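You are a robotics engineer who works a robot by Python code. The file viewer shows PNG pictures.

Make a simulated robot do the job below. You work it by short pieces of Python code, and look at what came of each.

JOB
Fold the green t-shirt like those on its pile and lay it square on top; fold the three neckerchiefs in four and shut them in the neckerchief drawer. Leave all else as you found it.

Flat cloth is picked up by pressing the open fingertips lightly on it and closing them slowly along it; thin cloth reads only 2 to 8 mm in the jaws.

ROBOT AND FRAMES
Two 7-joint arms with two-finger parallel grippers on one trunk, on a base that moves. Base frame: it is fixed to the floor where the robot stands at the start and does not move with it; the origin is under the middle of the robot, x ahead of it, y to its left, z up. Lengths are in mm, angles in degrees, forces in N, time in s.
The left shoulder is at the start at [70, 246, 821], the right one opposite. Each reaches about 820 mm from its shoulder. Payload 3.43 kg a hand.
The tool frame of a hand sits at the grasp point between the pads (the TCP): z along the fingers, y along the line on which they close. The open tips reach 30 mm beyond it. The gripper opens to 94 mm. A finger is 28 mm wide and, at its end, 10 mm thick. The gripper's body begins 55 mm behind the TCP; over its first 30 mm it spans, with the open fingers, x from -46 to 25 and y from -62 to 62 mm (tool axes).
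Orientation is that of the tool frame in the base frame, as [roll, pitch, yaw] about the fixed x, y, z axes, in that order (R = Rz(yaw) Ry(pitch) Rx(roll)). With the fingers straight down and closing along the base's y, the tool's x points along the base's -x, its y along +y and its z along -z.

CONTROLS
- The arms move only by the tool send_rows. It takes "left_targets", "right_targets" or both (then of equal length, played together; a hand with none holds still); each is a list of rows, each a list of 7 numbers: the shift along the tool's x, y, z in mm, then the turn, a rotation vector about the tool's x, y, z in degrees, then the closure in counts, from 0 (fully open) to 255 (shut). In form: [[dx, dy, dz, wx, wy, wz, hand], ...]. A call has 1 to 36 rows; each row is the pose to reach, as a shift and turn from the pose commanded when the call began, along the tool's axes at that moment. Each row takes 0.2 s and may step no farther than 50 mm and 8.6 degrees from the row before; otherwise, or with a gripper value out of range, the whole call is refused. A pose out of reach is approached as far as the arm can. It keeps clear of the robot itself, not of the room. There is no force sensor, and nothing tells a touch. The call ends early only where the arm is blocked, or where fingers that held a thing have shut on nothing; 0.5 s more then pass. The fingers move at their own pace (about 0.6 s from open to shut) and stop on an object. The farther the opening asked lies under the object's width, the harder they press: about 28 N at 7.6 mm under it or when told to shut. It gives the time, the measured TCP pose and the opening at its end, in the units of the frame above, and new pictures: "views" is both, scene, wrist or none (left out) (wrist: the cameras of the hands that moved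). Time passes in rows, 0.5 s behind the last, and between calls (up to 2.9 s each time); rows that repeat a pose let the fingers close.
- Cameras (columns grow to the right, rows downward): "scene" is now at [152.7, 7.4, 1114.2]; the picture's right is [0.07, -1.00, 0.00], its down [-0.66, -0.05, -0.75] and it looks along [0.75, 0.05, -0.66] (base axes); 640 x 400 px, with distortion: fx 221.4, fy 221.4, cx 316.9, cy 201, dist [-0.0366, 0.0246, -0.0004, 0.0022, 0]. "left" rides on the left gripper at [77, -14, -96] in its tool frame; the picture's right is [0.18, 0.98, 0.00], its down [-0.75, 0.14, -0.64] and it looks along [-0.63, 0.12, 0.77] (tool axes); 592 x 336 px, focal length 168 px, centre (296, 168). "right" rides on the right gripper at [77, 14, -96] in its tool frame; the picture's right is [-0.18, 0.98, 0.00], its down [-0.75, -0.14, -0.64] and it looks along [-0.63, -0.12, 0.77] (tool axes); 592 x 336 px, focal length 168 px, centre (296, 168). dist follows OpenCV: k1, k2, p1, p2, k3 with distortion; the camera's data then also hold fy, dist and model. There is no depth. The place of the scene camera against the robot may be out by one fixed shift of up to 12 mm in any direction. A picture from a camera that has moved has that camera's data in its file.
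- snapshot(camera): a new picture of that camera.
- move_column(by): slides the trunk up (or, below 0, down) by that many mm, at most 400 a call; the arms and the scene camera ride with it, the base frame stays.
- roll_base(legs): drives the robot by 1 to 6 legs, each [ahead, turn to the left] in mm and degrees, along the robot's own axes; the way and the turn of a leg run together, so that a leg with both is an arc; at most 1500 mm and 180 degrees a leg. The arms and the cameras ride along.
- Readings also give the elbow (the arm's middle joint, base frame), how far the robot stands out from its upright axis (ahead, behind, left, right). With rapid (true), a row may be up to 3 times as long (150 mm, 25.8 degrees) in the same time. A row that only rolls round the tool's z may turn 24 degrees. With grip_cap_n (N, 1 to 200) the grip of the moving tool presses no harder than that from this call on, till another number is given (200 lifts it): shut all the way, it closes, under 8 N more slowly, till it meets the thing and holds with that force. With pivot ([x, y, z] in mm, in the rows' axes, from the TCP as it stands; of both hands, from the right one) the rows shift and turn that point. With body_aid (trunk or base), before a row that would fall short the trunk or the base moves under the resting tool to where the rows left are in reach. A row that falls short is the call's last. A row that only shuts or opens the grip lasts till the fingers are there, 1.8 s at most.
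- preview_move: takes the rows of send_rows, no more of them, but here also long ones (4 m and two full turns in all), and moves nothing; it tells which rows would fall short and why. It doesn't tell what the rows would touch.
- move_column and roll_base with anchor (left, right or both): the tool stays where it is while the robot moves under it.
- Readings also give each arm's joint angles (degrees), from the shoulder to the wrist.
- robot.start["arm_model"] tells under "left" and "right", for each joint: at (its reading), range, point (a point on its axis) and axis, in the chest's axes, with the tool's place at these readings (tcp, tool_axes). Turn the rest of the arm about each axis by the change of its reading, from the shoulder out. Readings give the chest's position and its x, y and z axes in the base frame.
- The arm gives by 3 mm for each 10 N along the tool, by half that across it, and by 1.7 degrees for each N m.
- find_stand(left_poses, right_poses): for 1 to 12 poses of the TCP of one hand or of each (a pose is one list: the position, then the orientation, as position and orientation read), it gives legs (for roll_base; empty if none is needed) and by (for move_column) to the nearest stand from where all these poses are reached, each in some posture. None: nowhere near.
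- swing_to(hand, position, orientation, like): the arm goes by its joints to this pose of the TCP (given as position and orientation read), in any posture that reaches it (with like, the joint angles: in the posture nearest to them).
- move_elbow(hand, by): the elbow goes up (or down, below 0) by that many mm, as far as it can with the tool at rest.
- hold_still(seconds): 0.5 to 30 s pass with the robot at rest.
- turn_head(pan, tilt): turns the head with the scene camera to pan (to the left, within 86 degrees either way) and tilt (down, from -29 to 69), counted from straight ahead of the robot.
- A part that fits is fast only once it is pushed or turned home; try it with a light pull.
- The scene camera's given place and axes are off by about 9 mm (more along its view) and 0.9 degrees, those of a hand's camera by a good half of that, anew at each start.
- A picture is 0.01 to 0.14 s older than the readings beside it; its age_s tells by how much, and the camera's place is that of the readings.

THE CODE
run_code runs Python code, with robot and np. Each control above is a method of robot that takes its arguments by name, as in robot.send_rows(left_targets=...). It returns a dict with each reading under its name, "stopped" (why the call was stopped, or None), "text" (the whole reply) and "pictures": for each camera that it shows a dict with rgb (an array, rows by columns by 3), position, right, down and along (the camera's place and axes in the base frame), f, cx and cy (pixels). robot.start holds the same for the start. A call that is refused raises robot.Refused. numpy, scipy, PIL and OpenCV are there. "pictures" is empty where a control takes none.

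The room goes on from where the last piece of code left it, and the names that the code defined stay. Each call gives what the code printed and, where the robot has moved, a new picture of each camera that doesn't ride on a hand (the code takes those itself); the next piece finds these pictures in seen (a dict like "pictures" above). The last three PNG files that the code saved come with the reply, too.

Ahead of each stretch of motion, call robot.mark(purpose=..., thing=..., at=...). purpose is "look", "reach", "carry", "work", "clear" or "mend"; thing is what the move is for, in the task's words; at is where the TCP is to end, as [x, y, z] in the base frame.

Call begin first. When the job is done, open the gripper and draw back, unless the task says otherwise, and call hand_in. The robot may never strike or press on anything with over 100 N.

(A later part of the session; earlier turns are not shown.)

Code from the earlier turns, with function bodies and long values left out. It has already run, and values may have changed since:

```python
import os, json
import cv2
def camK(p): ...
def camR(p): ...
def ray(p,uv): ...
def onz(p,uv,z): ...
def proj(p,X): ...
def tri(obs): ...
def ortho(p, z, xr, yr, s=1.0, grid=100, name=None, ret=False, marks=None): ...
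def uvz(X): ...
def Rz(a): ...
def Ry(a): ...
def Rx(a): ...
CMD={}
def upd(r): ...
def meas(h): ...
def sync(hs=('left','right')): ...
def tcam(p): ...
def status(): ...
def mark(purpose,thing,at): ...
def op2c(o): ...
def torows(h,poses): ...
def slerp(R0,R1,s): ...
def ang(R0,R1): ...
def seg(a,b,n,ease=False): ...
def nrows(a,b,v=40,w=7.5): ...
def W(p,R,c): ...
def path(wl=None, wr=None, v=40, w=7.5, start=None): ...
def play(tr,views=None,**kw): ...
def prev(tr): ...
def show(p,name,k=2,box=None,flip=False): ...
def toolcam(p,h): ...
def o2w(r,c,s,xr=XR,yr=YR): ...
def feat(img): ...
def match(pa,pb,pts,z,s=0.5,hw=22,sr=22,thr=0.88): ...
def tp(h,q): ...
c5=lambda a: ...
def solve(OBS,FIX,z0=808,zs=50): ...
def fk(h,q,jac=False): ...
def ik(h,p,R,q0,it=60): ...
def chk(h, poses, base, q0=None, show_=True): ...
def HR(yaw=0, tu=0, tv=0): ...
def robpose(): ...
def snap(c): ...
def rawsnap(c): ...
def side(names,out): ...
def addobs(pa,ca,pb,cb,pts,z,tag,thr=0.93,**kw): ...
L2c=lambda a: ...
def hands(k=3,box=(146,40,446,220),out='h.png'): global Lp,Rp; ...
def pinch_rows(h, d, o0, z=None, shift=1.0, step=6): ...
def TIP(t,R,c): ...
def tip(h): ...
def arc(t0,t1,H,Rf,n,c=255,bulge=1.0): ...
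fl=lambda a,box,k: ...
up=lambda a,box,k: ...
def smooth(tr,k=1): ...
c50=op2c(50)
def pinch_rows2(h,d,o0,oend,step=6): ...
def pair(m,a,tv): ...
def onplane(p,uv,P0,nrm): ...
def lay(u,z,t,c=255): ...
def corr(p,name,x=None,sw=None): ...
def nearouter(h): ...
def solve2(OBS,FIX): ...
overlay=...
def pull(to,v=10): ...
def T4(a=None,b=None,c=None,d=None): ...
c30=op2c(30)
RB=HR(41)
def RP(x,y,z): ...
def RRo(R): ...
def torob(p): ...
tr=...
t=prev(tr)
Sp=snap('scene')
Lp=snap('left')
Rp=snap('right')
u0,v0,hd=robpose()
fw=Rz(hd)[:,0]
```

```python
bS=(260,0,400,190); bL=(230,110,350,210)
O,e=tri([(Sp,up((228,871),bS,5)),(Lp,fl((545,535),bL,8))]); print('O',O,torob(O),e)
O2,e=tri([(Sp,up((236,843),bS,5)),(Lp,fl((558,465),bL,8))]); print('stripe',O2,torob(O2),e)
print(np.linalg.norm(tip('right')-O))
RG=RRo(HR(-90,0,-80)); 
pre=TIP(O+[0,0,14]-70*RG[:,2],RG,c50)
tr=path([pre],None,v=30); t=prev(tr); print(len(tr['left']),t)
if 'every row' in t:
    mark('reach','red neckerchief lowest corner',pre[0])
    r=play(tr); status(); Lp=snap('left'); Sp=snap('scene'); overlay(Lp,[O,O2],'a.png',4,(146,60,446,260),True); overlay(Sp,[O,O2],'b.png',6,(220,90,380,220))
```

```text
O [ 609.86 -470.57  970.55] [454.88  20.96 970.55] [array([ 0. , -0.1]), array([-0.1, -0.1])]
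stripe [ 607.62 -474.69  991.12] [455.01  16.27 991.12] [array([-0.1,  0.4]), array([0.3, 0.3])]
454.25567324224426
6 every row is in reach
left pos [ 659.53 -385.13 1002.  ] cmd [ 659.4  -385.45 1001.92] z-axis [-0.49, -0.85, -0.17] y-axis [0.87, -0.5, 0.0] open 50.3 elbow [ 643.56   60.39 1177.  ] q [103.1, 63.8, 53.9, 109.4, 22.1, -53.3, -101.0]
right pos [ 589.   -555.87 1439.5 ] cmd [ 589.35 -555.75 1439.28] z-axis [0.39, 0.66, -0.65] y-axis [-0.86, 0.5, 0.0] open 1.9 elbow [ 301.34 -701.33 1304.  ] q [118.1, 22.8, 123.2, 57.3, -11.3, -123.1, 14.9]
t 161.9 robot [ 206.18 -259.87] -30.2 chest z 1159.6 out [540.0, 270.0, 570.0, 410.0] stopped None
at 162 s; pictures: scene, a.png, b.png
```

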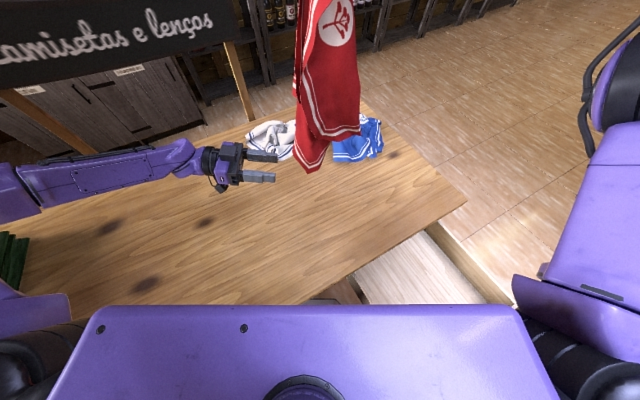

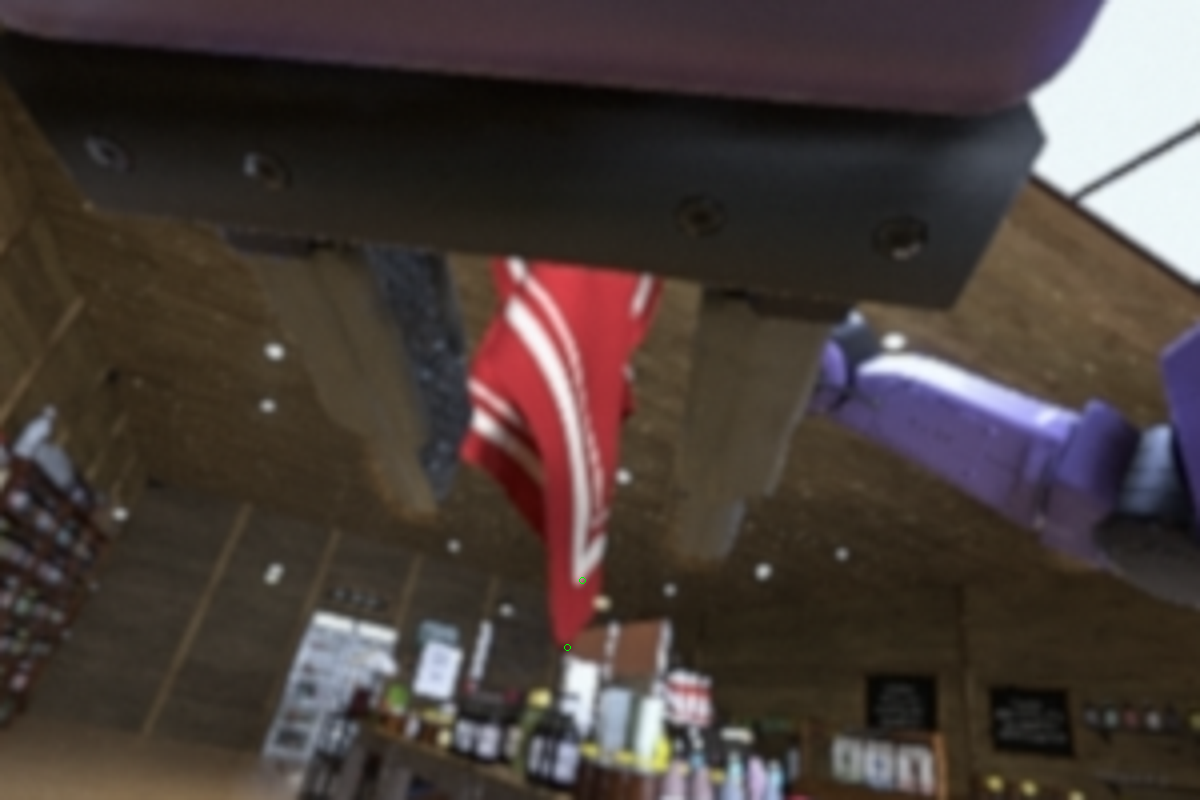

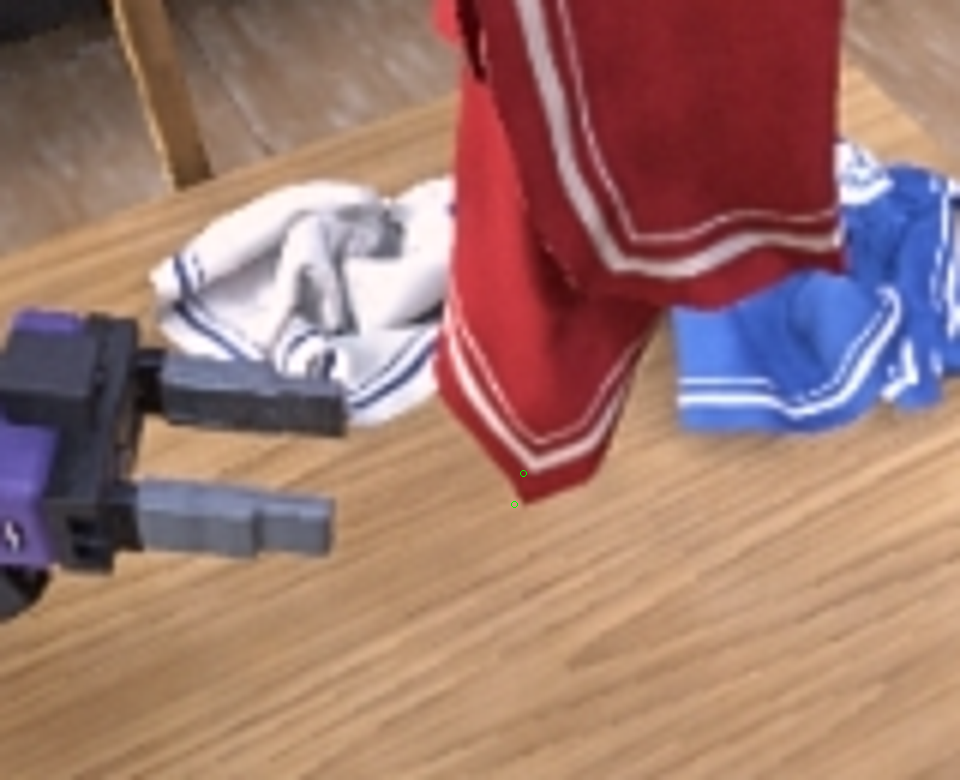

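```python
gO=O+[0,0,11]+20*RG[:,2]
tr=path([TIP(gO,RG,c50),TIP(gO,RG,255),TIP(gO,RG,255)],None,v=[20,-1,-1])
mark('reach','red neckerchief lowest corner',tr['left'][-1][0])
r=play(tr); status(); Lp=snap('left'); Sp=snap('scene'); show(Lp,'a.png',4,(146,60,446,260),True); show(Sp,'b.png',6,(220,90,380,220))
```

```text
left pos [ 614.61 -462.1   983.4 ] cmd [ 614.81 -462.06  983.29] z-axis [-0.49, -0.85, -0.17] y-axis [0.87, -0.5, -0.0] open 5.6 elbow [ 669.54    0.02 1162.  ] q [95.0, 51.1, 60.3, 108.7, 25.9, -39.4, -111.1]
right pos [ 589.16 -556.26 1439.3 ] cmd [ 589.35 -555.75 1439.28] z-axis [0.39, 0.66, -0.65] y-axis [-0.86, 0.51, 0.0] open 1.9 elbow [ 301.34 -701.33 1304.  ] q [118.1, 22.8, 123.2, 57.3, -11.3, -123.1, 14.9]
t 163.9 robot [ 206.18 -259.87] -30.2 chest z 1159.6 out [540.0, 270.0, 530.0, 410.0] stopped None
at 164 s; pictures: scene, a.png, b.png
```

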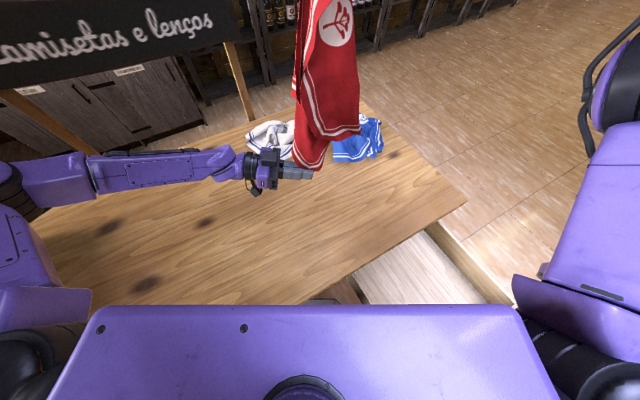

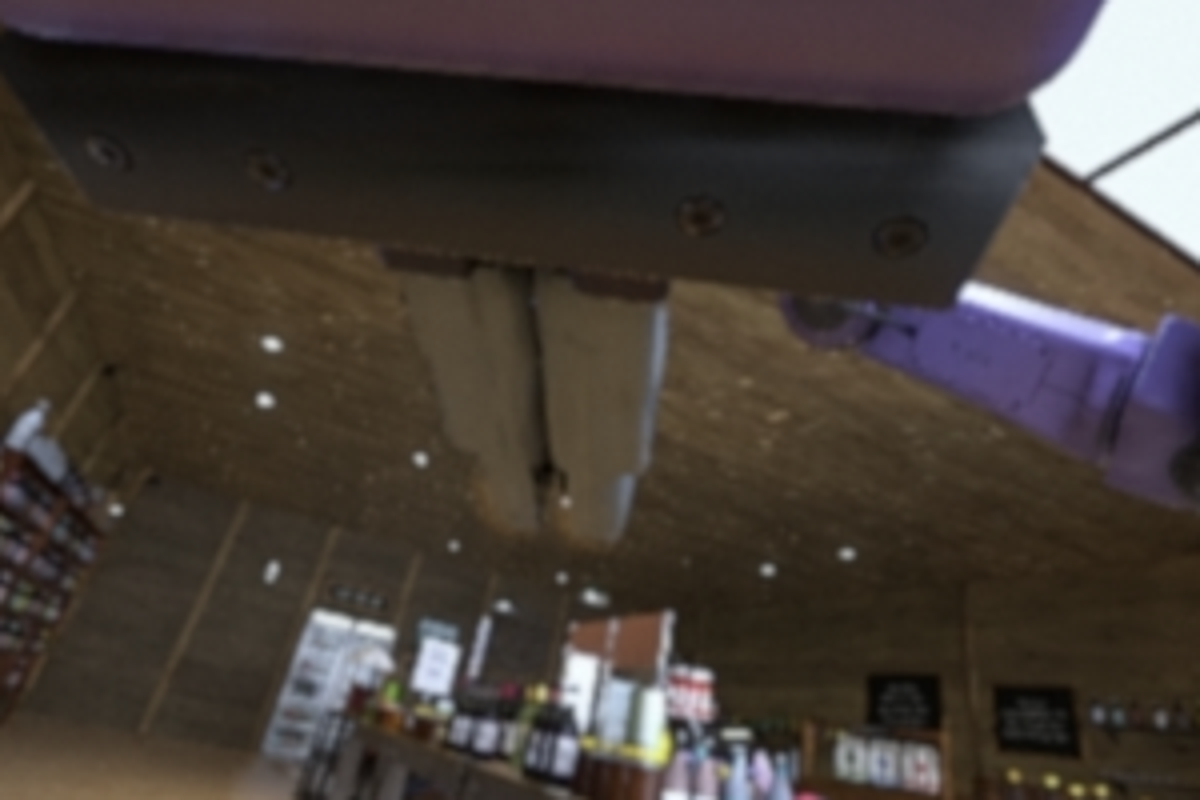

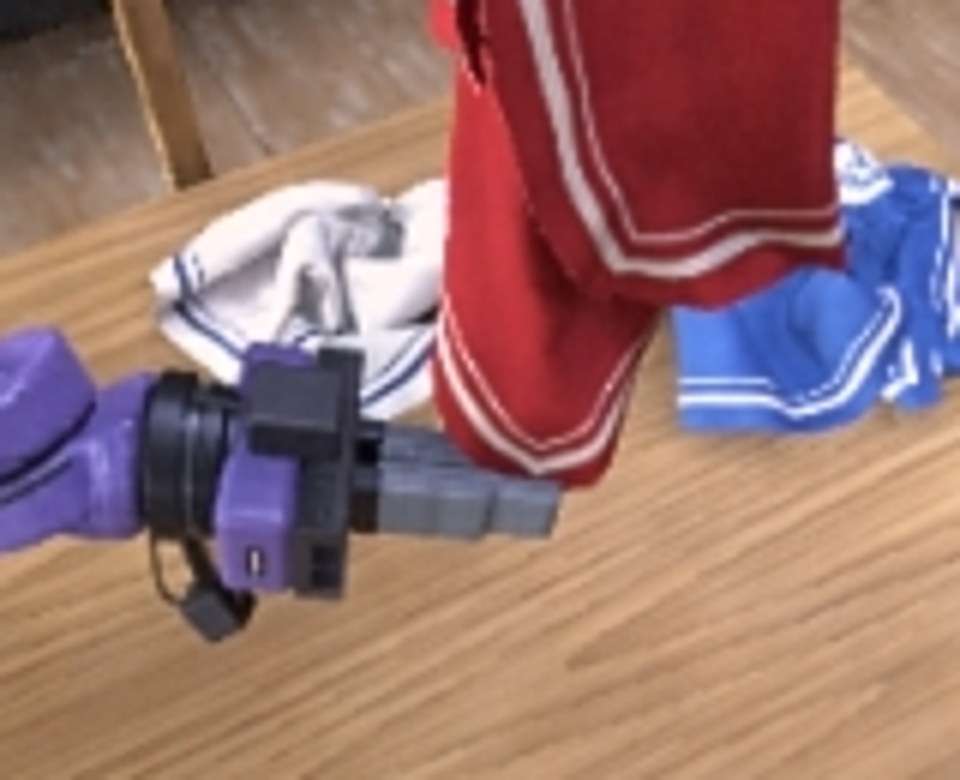

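```python
def swap(up_,N=18,zc=None):
    sg=1 if up_=='left' else -1; dn='right' if up_=='left' else 'left'
    a=torob(tip(up_)); b=torob(tip(dn)); d=np.linalg.norm(a-b)
    a1=np.array([450,sg*90,1345.]); b1=np.array([450,-sg*110,975.])
    m0,m1=(a+b)/2,(a1+b1)/2
    ph0=np.arctan2((a-b)[2],sg*(a-b)[1]); ph1=np.arctan2((a1-b1)[2],sg*(a1-b1)[1]); d1=np.linalg.norm(a1-b1)
    Ra0,Rb0=CMD[up_][1],CMD[dn][1]; Ra1=RRo(HR(-90*sg,0,0)); Rb1=RRo(HR(90*sg,0,80*sg))
    out={up_:[],dn:[]}
    for i in range(1,N+1):
        s=i/N; s=0.6*s+0.4*(0.5-0.5*np.cos(np.pi*s)); ph=ph0+(ph1-ph0)*s; dd_=(d+(d1-d)*s)*(1-0.08*np.sin(np.pi*s))
        w=np.array([(a-b)[0]*(1-s),sg*dd_*np.cos(ph),dd_*np.sin(ph)])/2; m=m0+(m1-m0)*s
        out[up_].append(TIP(RP(*(m+w)),slerp(Ra0,Ra1,s),255)); out[dn].append(TIP(RP(*(m-w)),slerp(Rb0,Rb1,s),255))
    last=out[dn][-1]; ex=[(last[0],last[1],c50)]*2+seg((last[0],last[1],c50),TIP(RP(450,-sg*230,1010),Rb1,c50),4)
    out[dn]+=ex; out[up_]+=[out[up_][-1]]*len(ex)
    return out
tr=swap('left'); t=prev(tr); print(len(tr['left']),t)
if 'every row' in t:
    mark('work','red neckerchief: hang it from a corner',tr['left'][-1][0])
    r=play(tr); status(); hands(1.5,None)
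```

```text
24 every row is in reach
left pos [ 640.22 -408.47 1374.8 ] cmd [ 640.37 -408.44 1375.  ] z-axis [-0.0, -0.0, -1.0] y-axis [0.87, -0.5, -0.0] open 5.8 elbow [ 503.51 -136.06 1421.  ] q [158.1, 5.9, 46.0, 56.4, 35.5, -143.0, 1.5]
right pos [ 463.96 -710.53 1014.9 ] cmd [ 464.55 -710.54 1015.21] z-axis [0.5, 0.85, -0.18] y-axis [-0.86, 0.5, -0.0] open 50.4 elbow [  56.68 -782.5  1130.  ] q [58.7, 81.5, 106.4, 100.7, 10.3, -81.6, -77.4]
t 173.1 robot [ 206.18 -259.87] -30.2 chest z 1159.7 out [500.0, 270.0, 330.0, 590.0] stopped None
at 173 s; pictures: scene, h.png
```

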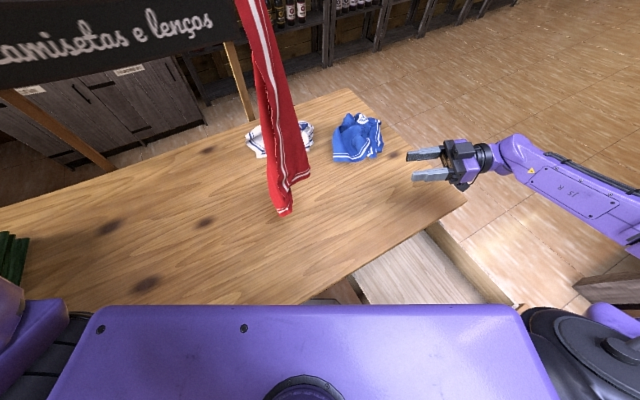

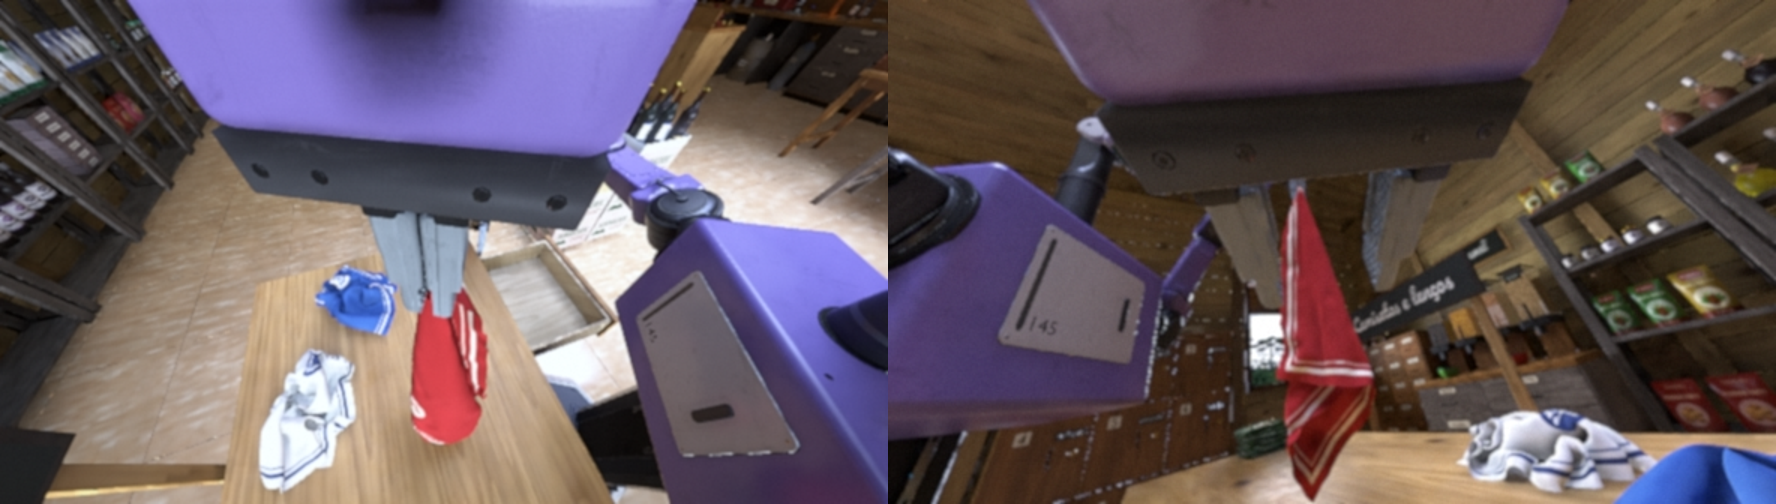

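```python
Sp=snap('scene'); Lp=snap('left'); Rp=snap('right')
bS=(235,100,345,230); bR=(255,0,355,130); bL=(250,30,340,150)
show(Sp,'t1.png',7,bS); show(Rp,'t2.png',7,bR,True); show(Lp,'t3.png',7,bL,True); side(['t1.png','t2.png'],'a.png'); os.rename('t3.png','b.png')
```

```text
at 176 s; pictures: b.png, a.png
```

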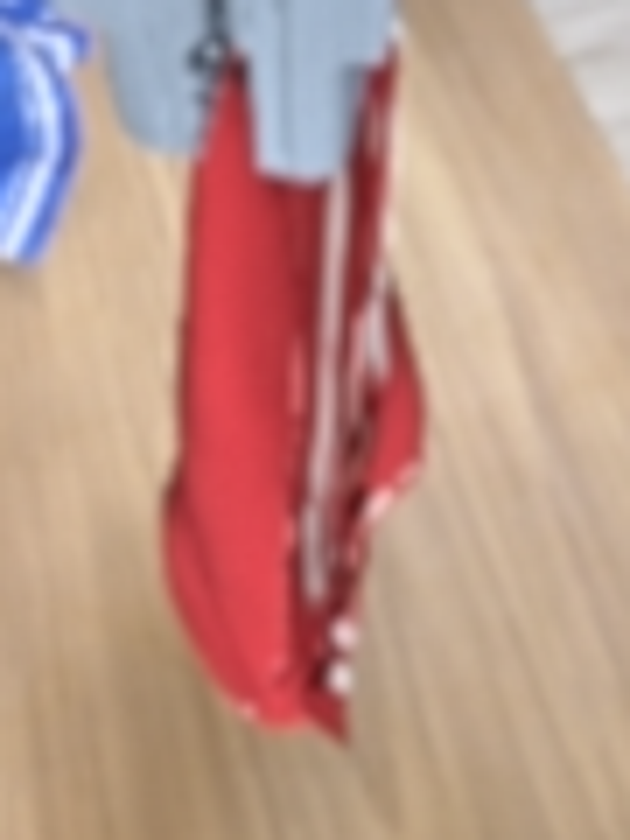

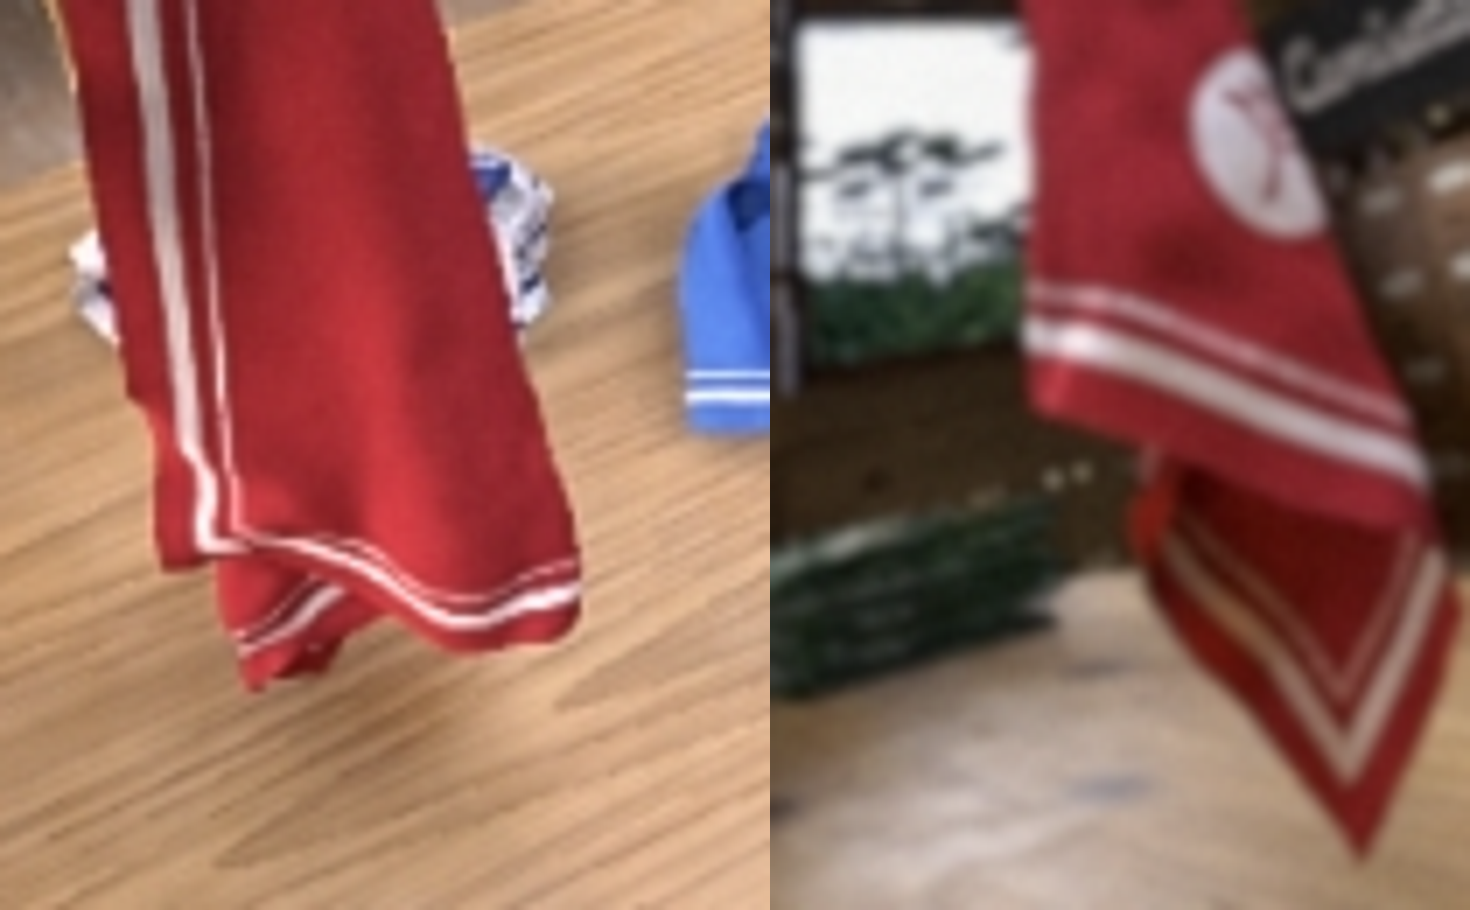

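```python
def settle(maxn=6,thr=0.004):
    a=snap('scene')['rgb'].astype(int)
    for i in range(maxn):
        upd(robot.hold_still(seconds=1.3)); b=snap('scene')['rgb'].astype(int)
        ch=(np.abs(cv2.blur((a-b).astype(np.float32),(3,3))).max(2)>30).sum(); a=b; print('changed px',ch,end='; ')
        if ch<25: break
    print()
settle()
Sp=snap('scene'); Lp=snap('left'); Rp=snap('right')
bS=(235,100,345,230); bR=(255,0,355,130); bL=(250,30,340,150)
show(Sp,'t1.png',7,bS); show(Rp,'t2.png',7,bR,True); show(Lp,'t3.png',7,bL,True); side(['t1.png','t2.png'],'a.png'); os.rename('t3.png','b.png')
```

```text
changed px 0;
at 181 s; pictures: scene, b.png, a.png
```

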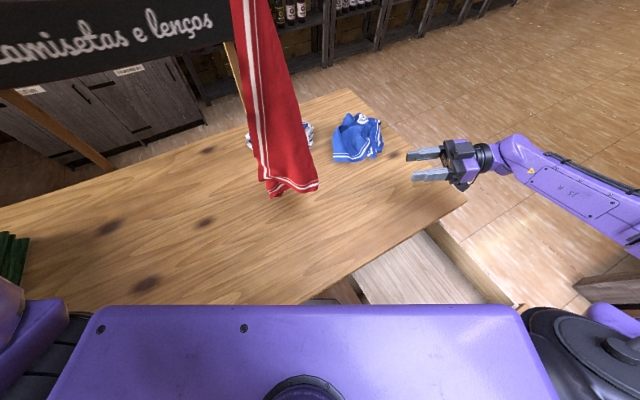

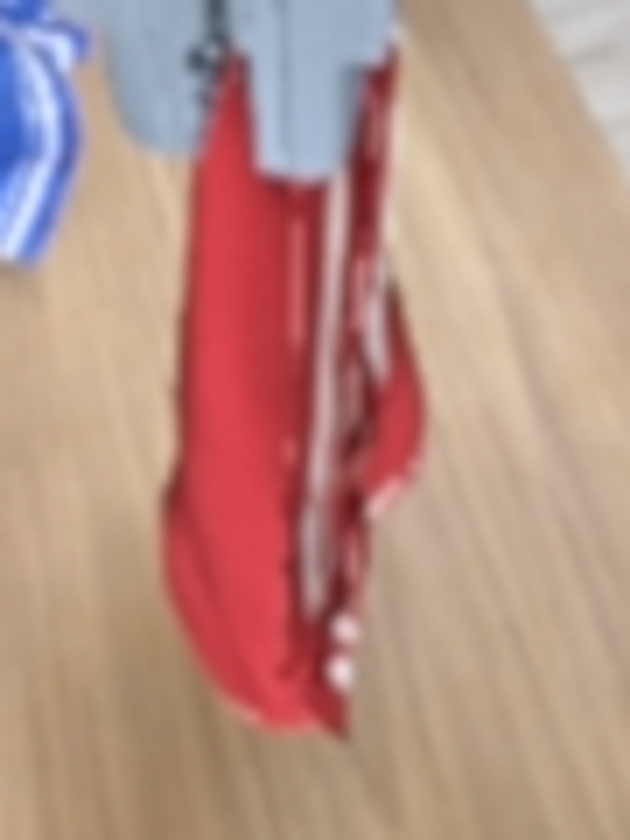

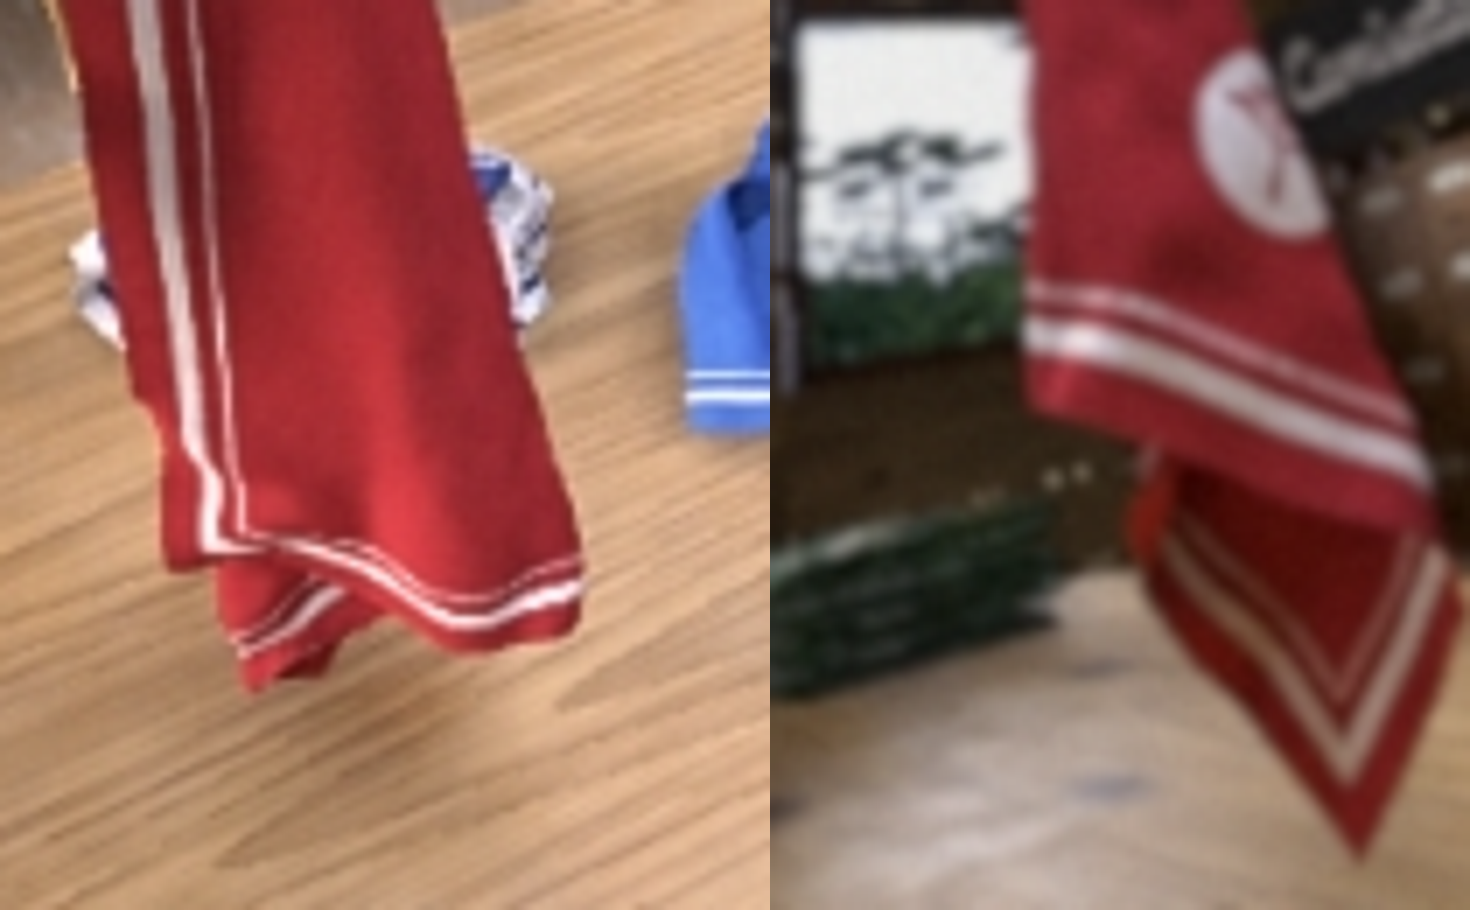

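```python
def T3(s=None,r_=None,l=None):
    o=[]
    if s: o.append((Sp,up(s,bS,7)))
    if r_: o.append((Rp,fl((r_[0]-770,r_[1]),bR,7)))
    if l: o.append((Lp,fl(l,bL,7)))
    X,e=tri(o); return torob(X).round(0),np.abs(e).max()
print('P',T3((167,573),None,(346,742)),T3((167,573),None,(290,680)))
print('P stripe',T3((203,552),None,(340,672)))
print('fold front',T3((475,652),(1030,410),(422,465)))
print('fold right',T3((575,632),(1420,535)))
print('B',T3((252,692),(1360,860)),T3((320,675),(1360,860)))
print('hand',torob(tip('left')))
for z in(980,1000,1020): print(z,torob(onz(Sp,up((135,400),bS,7),z)),torob(onz(Lp,fl((285,675),bL,7),z)),torob(onz(Lp,fl((250,715),bL,7),z)))
```

```text
P (array([422., 132., 985.]), np.float64(0.9)) (array([438., 127., 972.]), np.float64(6.1))
P stripe (array([426., 116., 994.]), np.float64(2.0))
fold front (array([406.,  30., 955.]), np.float64(1.0))
fold right (array([482., -11., 897.]), np.float64(11.4))
B (array([483., 142., 809.]), np.float64(1.8)) (array([482., 108., 820.]), np.float64(0.7))
hand [ 450.   90. 1345.]
980 [504.12 157.65 980.  ] [446.45 115.03 980.  ] [456.01 128.49 980.  ]
1000 [ 486.35  150.2  1000.  ] [ 445.69  117.04 1000.  ] [ 454.86  129.96 1000.  ]
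1020 [ 468.59  142.74 1020.  ] [ 444.93  119.05 1020.  ] [ 453.72  131.43 1020.  ]
at 181 s; pictures: none, as the robot has not moved
```

```python
Rl0=CMD['left'][1]; t0=tip('left'); t1=RP(440,90,1380); N=14
tr={'left':[]}
for i in range(1,N+1):
    s=i/N; s=0.4*s+0.6*(0.5-0.5*np.cos(np.pi*s)); tr['left'].append(TIP(t0+(t1-t0)*s,Rz(155*s)@Rl0,255))
t=prev(tr); print(t)
if 'every row' in t:
    mark('work','red neckerchief: turn a side corner to the right hand',tr['left'][-1][0])
    try: r=play(tr)
    except robot.Refused as ex:
        print(ex); N=24; tr={'left':[TIP(t0+(t1-t0)*s,Rz(155*s)@Rl0,255) for s in [0.75*i/N+0.25*(0.5-0.5*np.cos(np.pi*i/N)) for i in range(1,N+1)]]}; r=play(tr)
    status(); settle()
    Sp=snap('scene'); Lp=snap('left'); Rp=snap('right')
    bS=(235,90,345,220); bR=(255,10,355,140); bL=(240,30,340,160)
    show(Sp,'t1.png',7,bS); show(Rp,'t2.png',7,bR,True); show(Lp,'t3.png',7,bL,True); side(['t1.png','t2.png'],'a.png'); os.rename('t3.png','b.png')
```

```text
every row is in reach
row 3 steps farther than a row can; nothing moved
left pos [ 631.36 -403.52 1410.4 ] cmd [ 631.73 -403.41 1410.  ] z-axis [-0.0, 0.0, -1.0] y-axis [-0.57, 0.82, 0.0] open 5.8 elbow [ 448.24 -182.91 1426.  ] q [164.7, -10.4, 14.2, 46.1, 75.4, -157.9, 152.9]
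right pos [ 464.24 -710.88 1015.3 ] cmd [ 464.55 -710.54 1015.21] z-axis [0.49, 0.85, -0.18] y-axis [-0.87, 0.5, -0.0] open 50.4 elbow [  56.68 -782.5  1131.  ] q [58.7, 81.4, 106.4, 100.5, 10.3, -81.7, -77.4]
t 190.0 robot [ 206.18 -259.87] -30.2 chest z 1160.4 out [500.0, 270.0, 310.0, 590.0] stopped None
changed px 173; changed px 14;
at 193 s; pictures: scene, b.png, a.png
```

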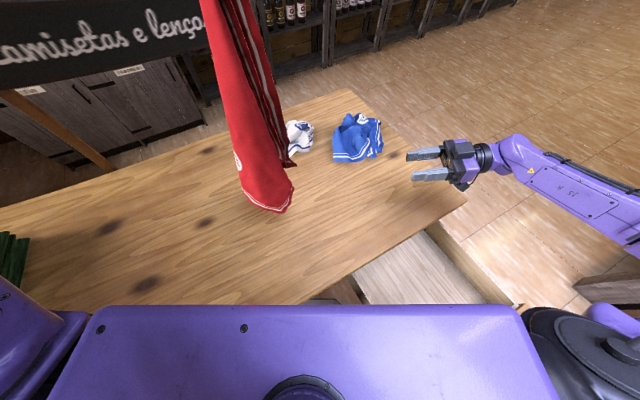

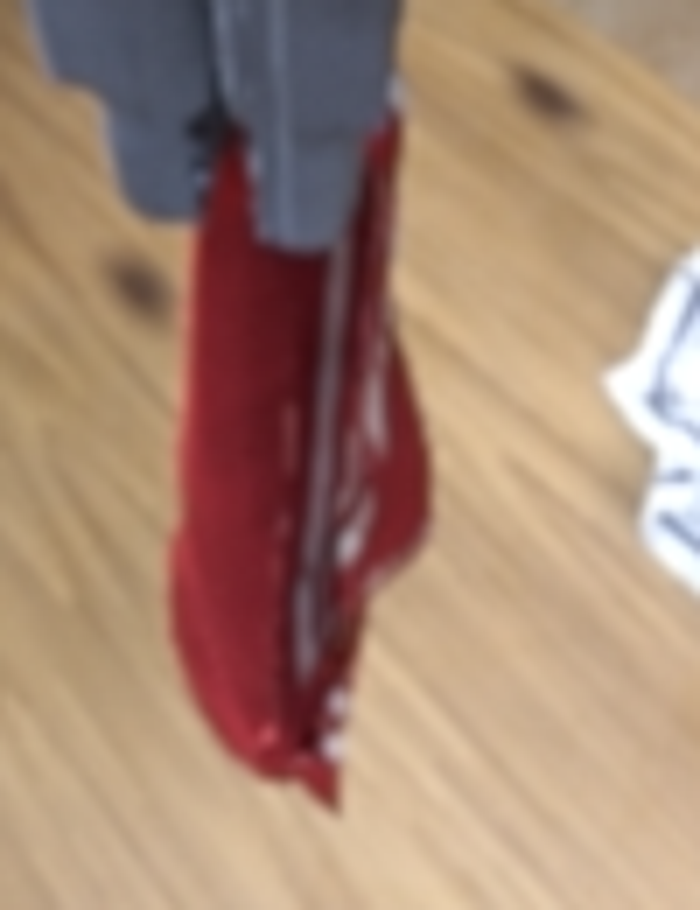

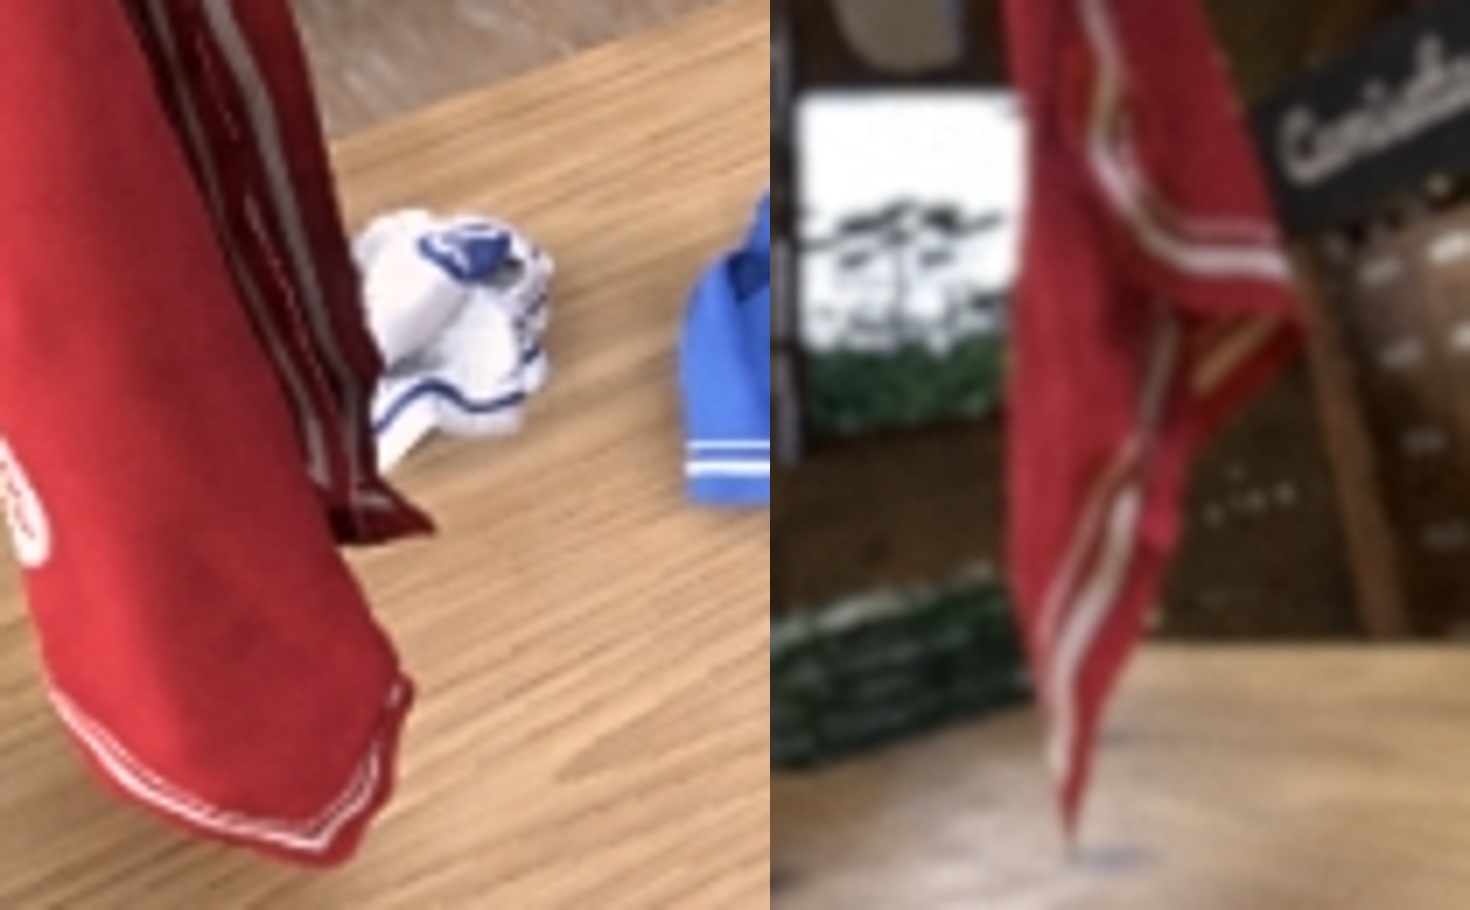

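```python
print('P',T3((437,533),None,(338,812)))
print('P stripe',T3((390,503),None,(335,750)))
print('Q stripe',T3((320,478),None,(303,668)))
print('Q',T3((335,540),None,(295,742)))
print('front fold',T3((412,690),None,(268,738)),T3((412,690),(1165,545),None))
print('B',T3((325,868),(1068,850)))
Pc=RP(*T3((437,533),None,(338,812))[0])
overlay(Rp,[Pc,RP(*T3((390,503),None,(335,750))[0]),RP(*T3((335,540),None,(295,742))[0])],'a.png',9,(265,60,345,140),True)
```

```text
P (array([ 440.,   39., 1021.]), np.float64(0.8))
P stripe (array([ 443.,   54., 1033.]), np.float64(1.0))
Q stripe (array([ 438.,   76., 1051.]), np.float64(1.7))
Q (array([ 430.,   66., 1030.]), np.float64(1.7))
front fold (array([421.,  62., 956.]), np.float64(4.9)) (array([440.,  54., 930.]), np.float64(0.8))
B (array([400.,  94., 858.]), np.float64(0.5))
at 193 s; pictures: a.png
```

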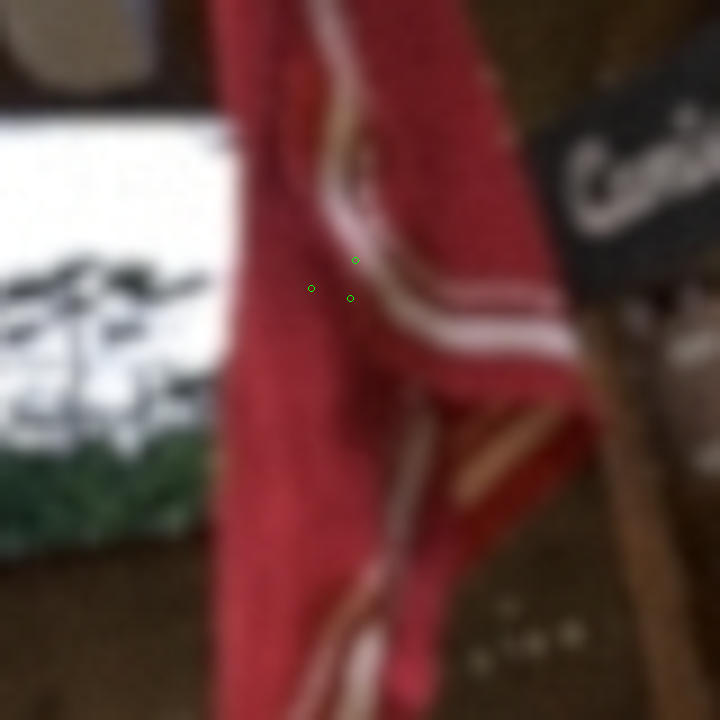

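```python
b9=(265,60,345,140)
X,e=tri([(Sp,up((390,503),bS,7)),(Lp,fl((335,750),bL,7)),(Rp,fl((330,200),b9,9))]); print(torob(X),e)
X2,e=tri([(Sp,up((437,533),bS,7)),(Lp,fl((338,812),bL,7)),(Rp,fl((320,235),b9,9))]); print(torob(X2),e)
RG=RRo(HR(90,0,85)); c30=op2c(30)
pre=TIP(X2+[0,0,10]-55*RG[:,2],RG,c30)
tr=path(None,[pre],v=35); t=prev(tr); print(len(tr['right']),t)
if 'every row' in t:
    mark('reach','red neckerchief side corner',pre[0])
    r=play(tr); status(); Sp=snap('scene'); Lp=snap('left'); Rp=snap('right')
    bS=(260,120,350,210); bR=(235,50,365,190); bL=(240,0,340,110)
    overlay(Sp,[X,X2],'t1.png',10,bS); overlay(Rp,[X,X2],'t2.png',7,bR,True); side(['t1.png','t2.png'],'a.png'); overlay(Lp,[X,X2],'b.png',8,bL,True)
```

```text
[ 438.5    52.34 1046.23] [array([-0.9, -2.4]), array([ 1.3, -1.9]), array([-0.2, -1.4])]
[ 435.1    37.57 1034.68] [array([-0.7, -2.1]), array([ 1.5, -1.7]), array([-0.4, -1.3])]
7 every row is in reach
left pos [ 631.15 -403.76 1410.4 ] cmd [ 631.73 -403.41 1410.  ] z-axis [-0.0, 0.0, -1.0] y-axis [-0.57, 0.82, 0.0] open 5.8 elbow [ 449.16 -183.31 1425.  ] q [164.4, -10.3, 14.5, 45.5, 75.9, -158.8, 153.9]
right pos [ 558.45 -519.79 1052.1 ] cmd [ 558.53 -519.45 1052.08] z-axis [0.5, 0.86, -0.09] y-axis [-0.87, 0.5, 0.0] open 29.6 elbow [ 144.76 -788.09 1088.  ] q [60.5, 62.1, 107.4, 117.1, -10.9, -42.9, -75.1]
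t 198.5 robot [ 206.18 -259.87] -30.2 chest z 1159.2 out [500.0, 270.0, 310.0, 560.0] stopped None
at 199 s; pictures: scene, a.png, b.png
```

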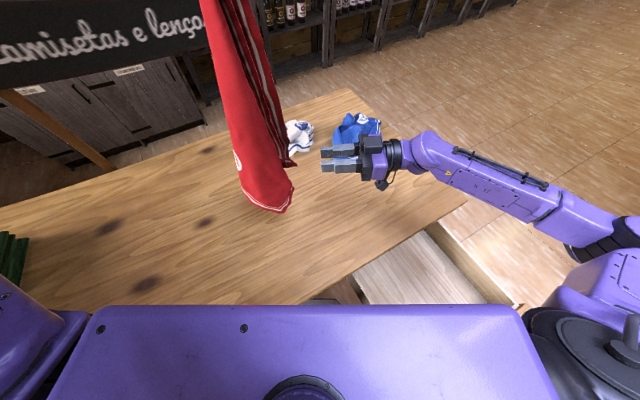

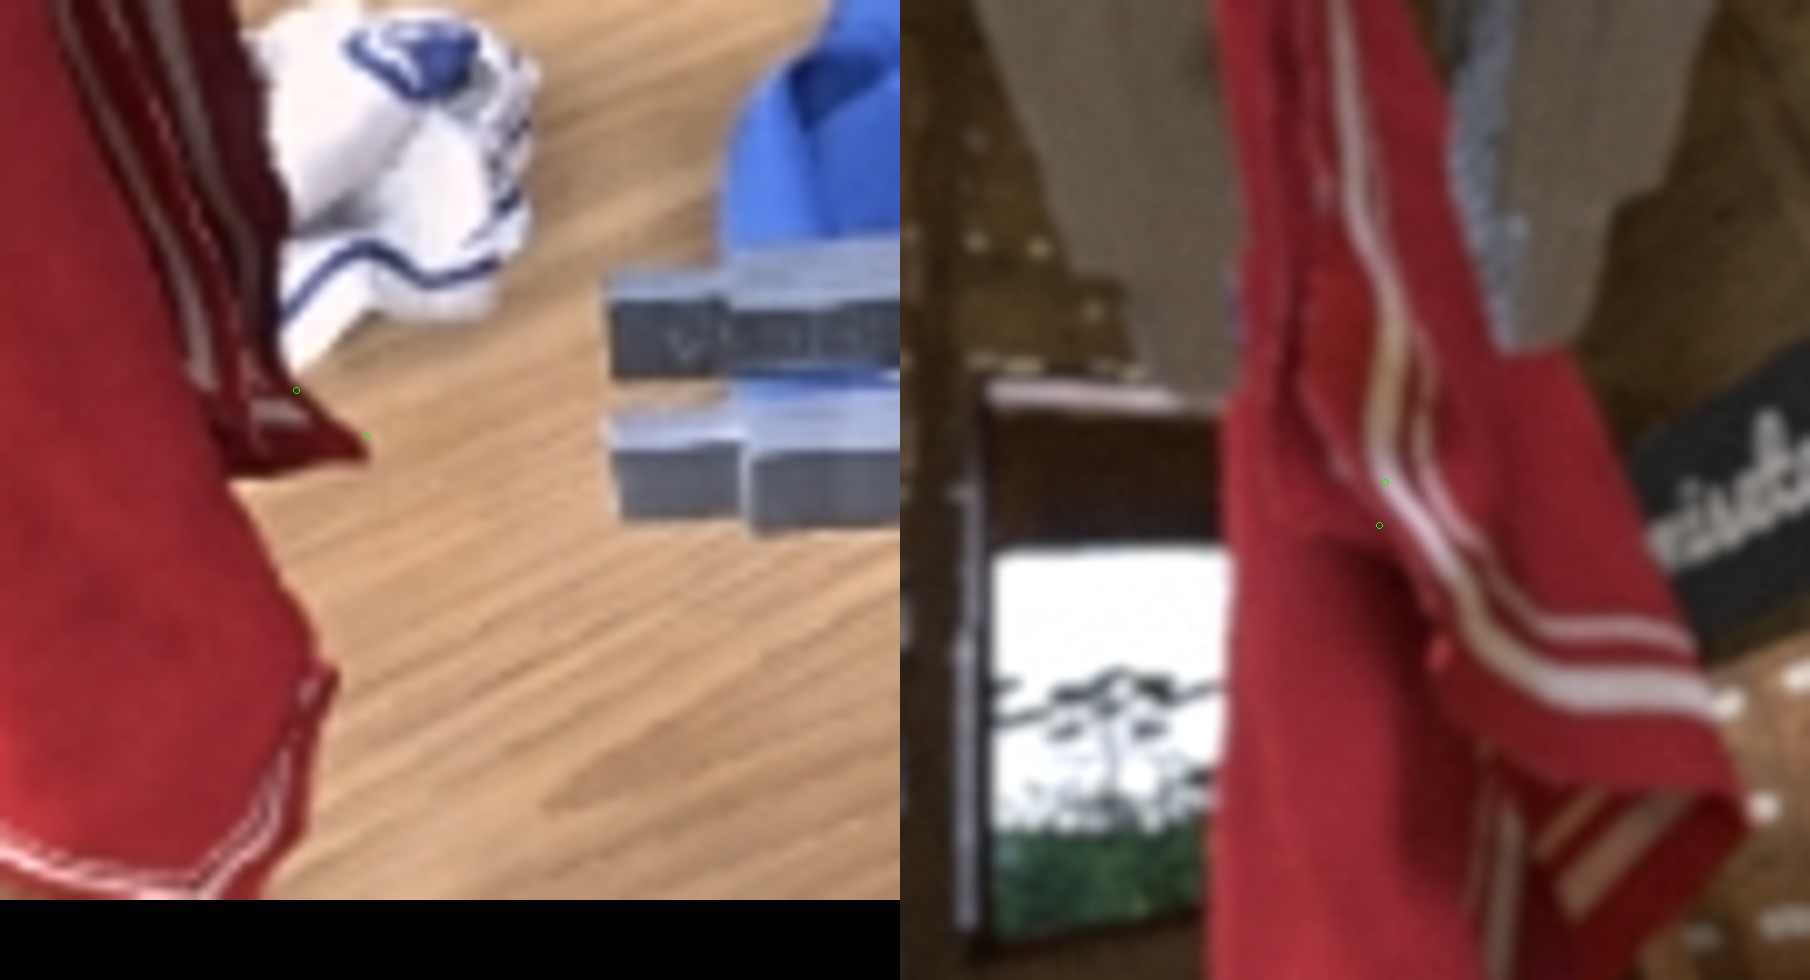

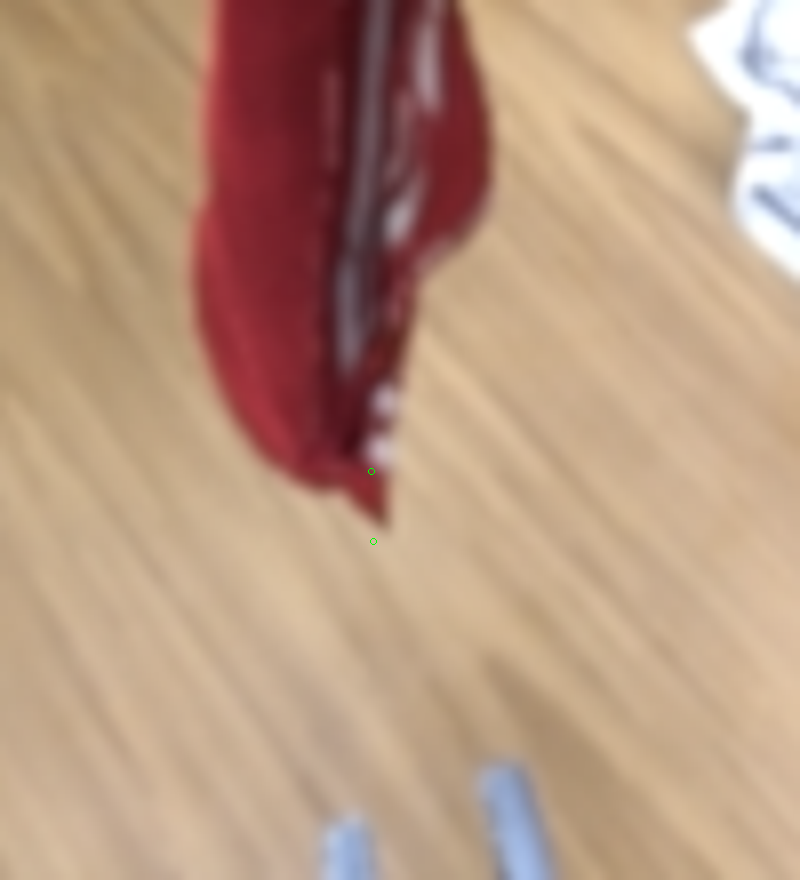

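```python
def epi(pa,uv,ds): 
    o,v=ray(pa,uv); return np.array([o+v*d for d in ds])
e1=epi(Rp,fl((1303-900,400),bR,7),np.arange(150,260,10)); e2=epi(Rp,fl((1400-900,320),bR,7),np.arange(150,260,10)); e3=epi(Rp,fl((1378-900,470),bR,7),np.arange(150,260,10))
print(np.array([torob(x) for x in e1]).round(0))
overlay(Sp,np.vstack([e1,e2]),'t1.png',10,bS); overlay(Lp,np.vstack([e1,e2]),'t2.png',8,bL,True); side(['t1.png','t2.png'],'a.png')
e4=epi(Sp,up((368,462),bS,10),np.arange(420,640,20)); print(np.array([torob(x) for x in e4]).round(0))
g=dict(Rp); g['rgb']=np.clip((Rp['rgb']/255.)**0.8*330,0,255).astype(np.uint8)
overlay(g,e4,'t1.png',7,bR,True); overlay(Lp,e4,'t2.png',8,bL,True); side(['t1.png','t2.png'],'b.png')
```

```text
[[ 425.  -11. 1037.]
 [ 425.   -2. 1041.]
 [ 426.    7. 1045.]
 [ 426.   16. 1049.]
 [ 426.   25. 1053.]
 [ 426.   35. 1057.]
 [ 426.   44. 1060.]
 [ 427.   53. 1064.]
 [ 427.   62. 1068.]
 [ 427.   72. 1072.]
 [ 427.   81. 1076.]]
[[ 374.   29. 1100.]
 [ 386.   31. 1085.]
 [ 399.   33. 1070.]
 [ 412.   35. 1054.]
 [ 424.   36. 1039.]
 [ 437.   38. 1023.]
 [ 449.   40. 1008.]
 [ 462.   42.  993.]
 [ 475.   44.  977.]
 [ 487.   45.  962.]
 [ 500.   47.  946.]]
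at 199 s; pictures: a.png, b.png
```

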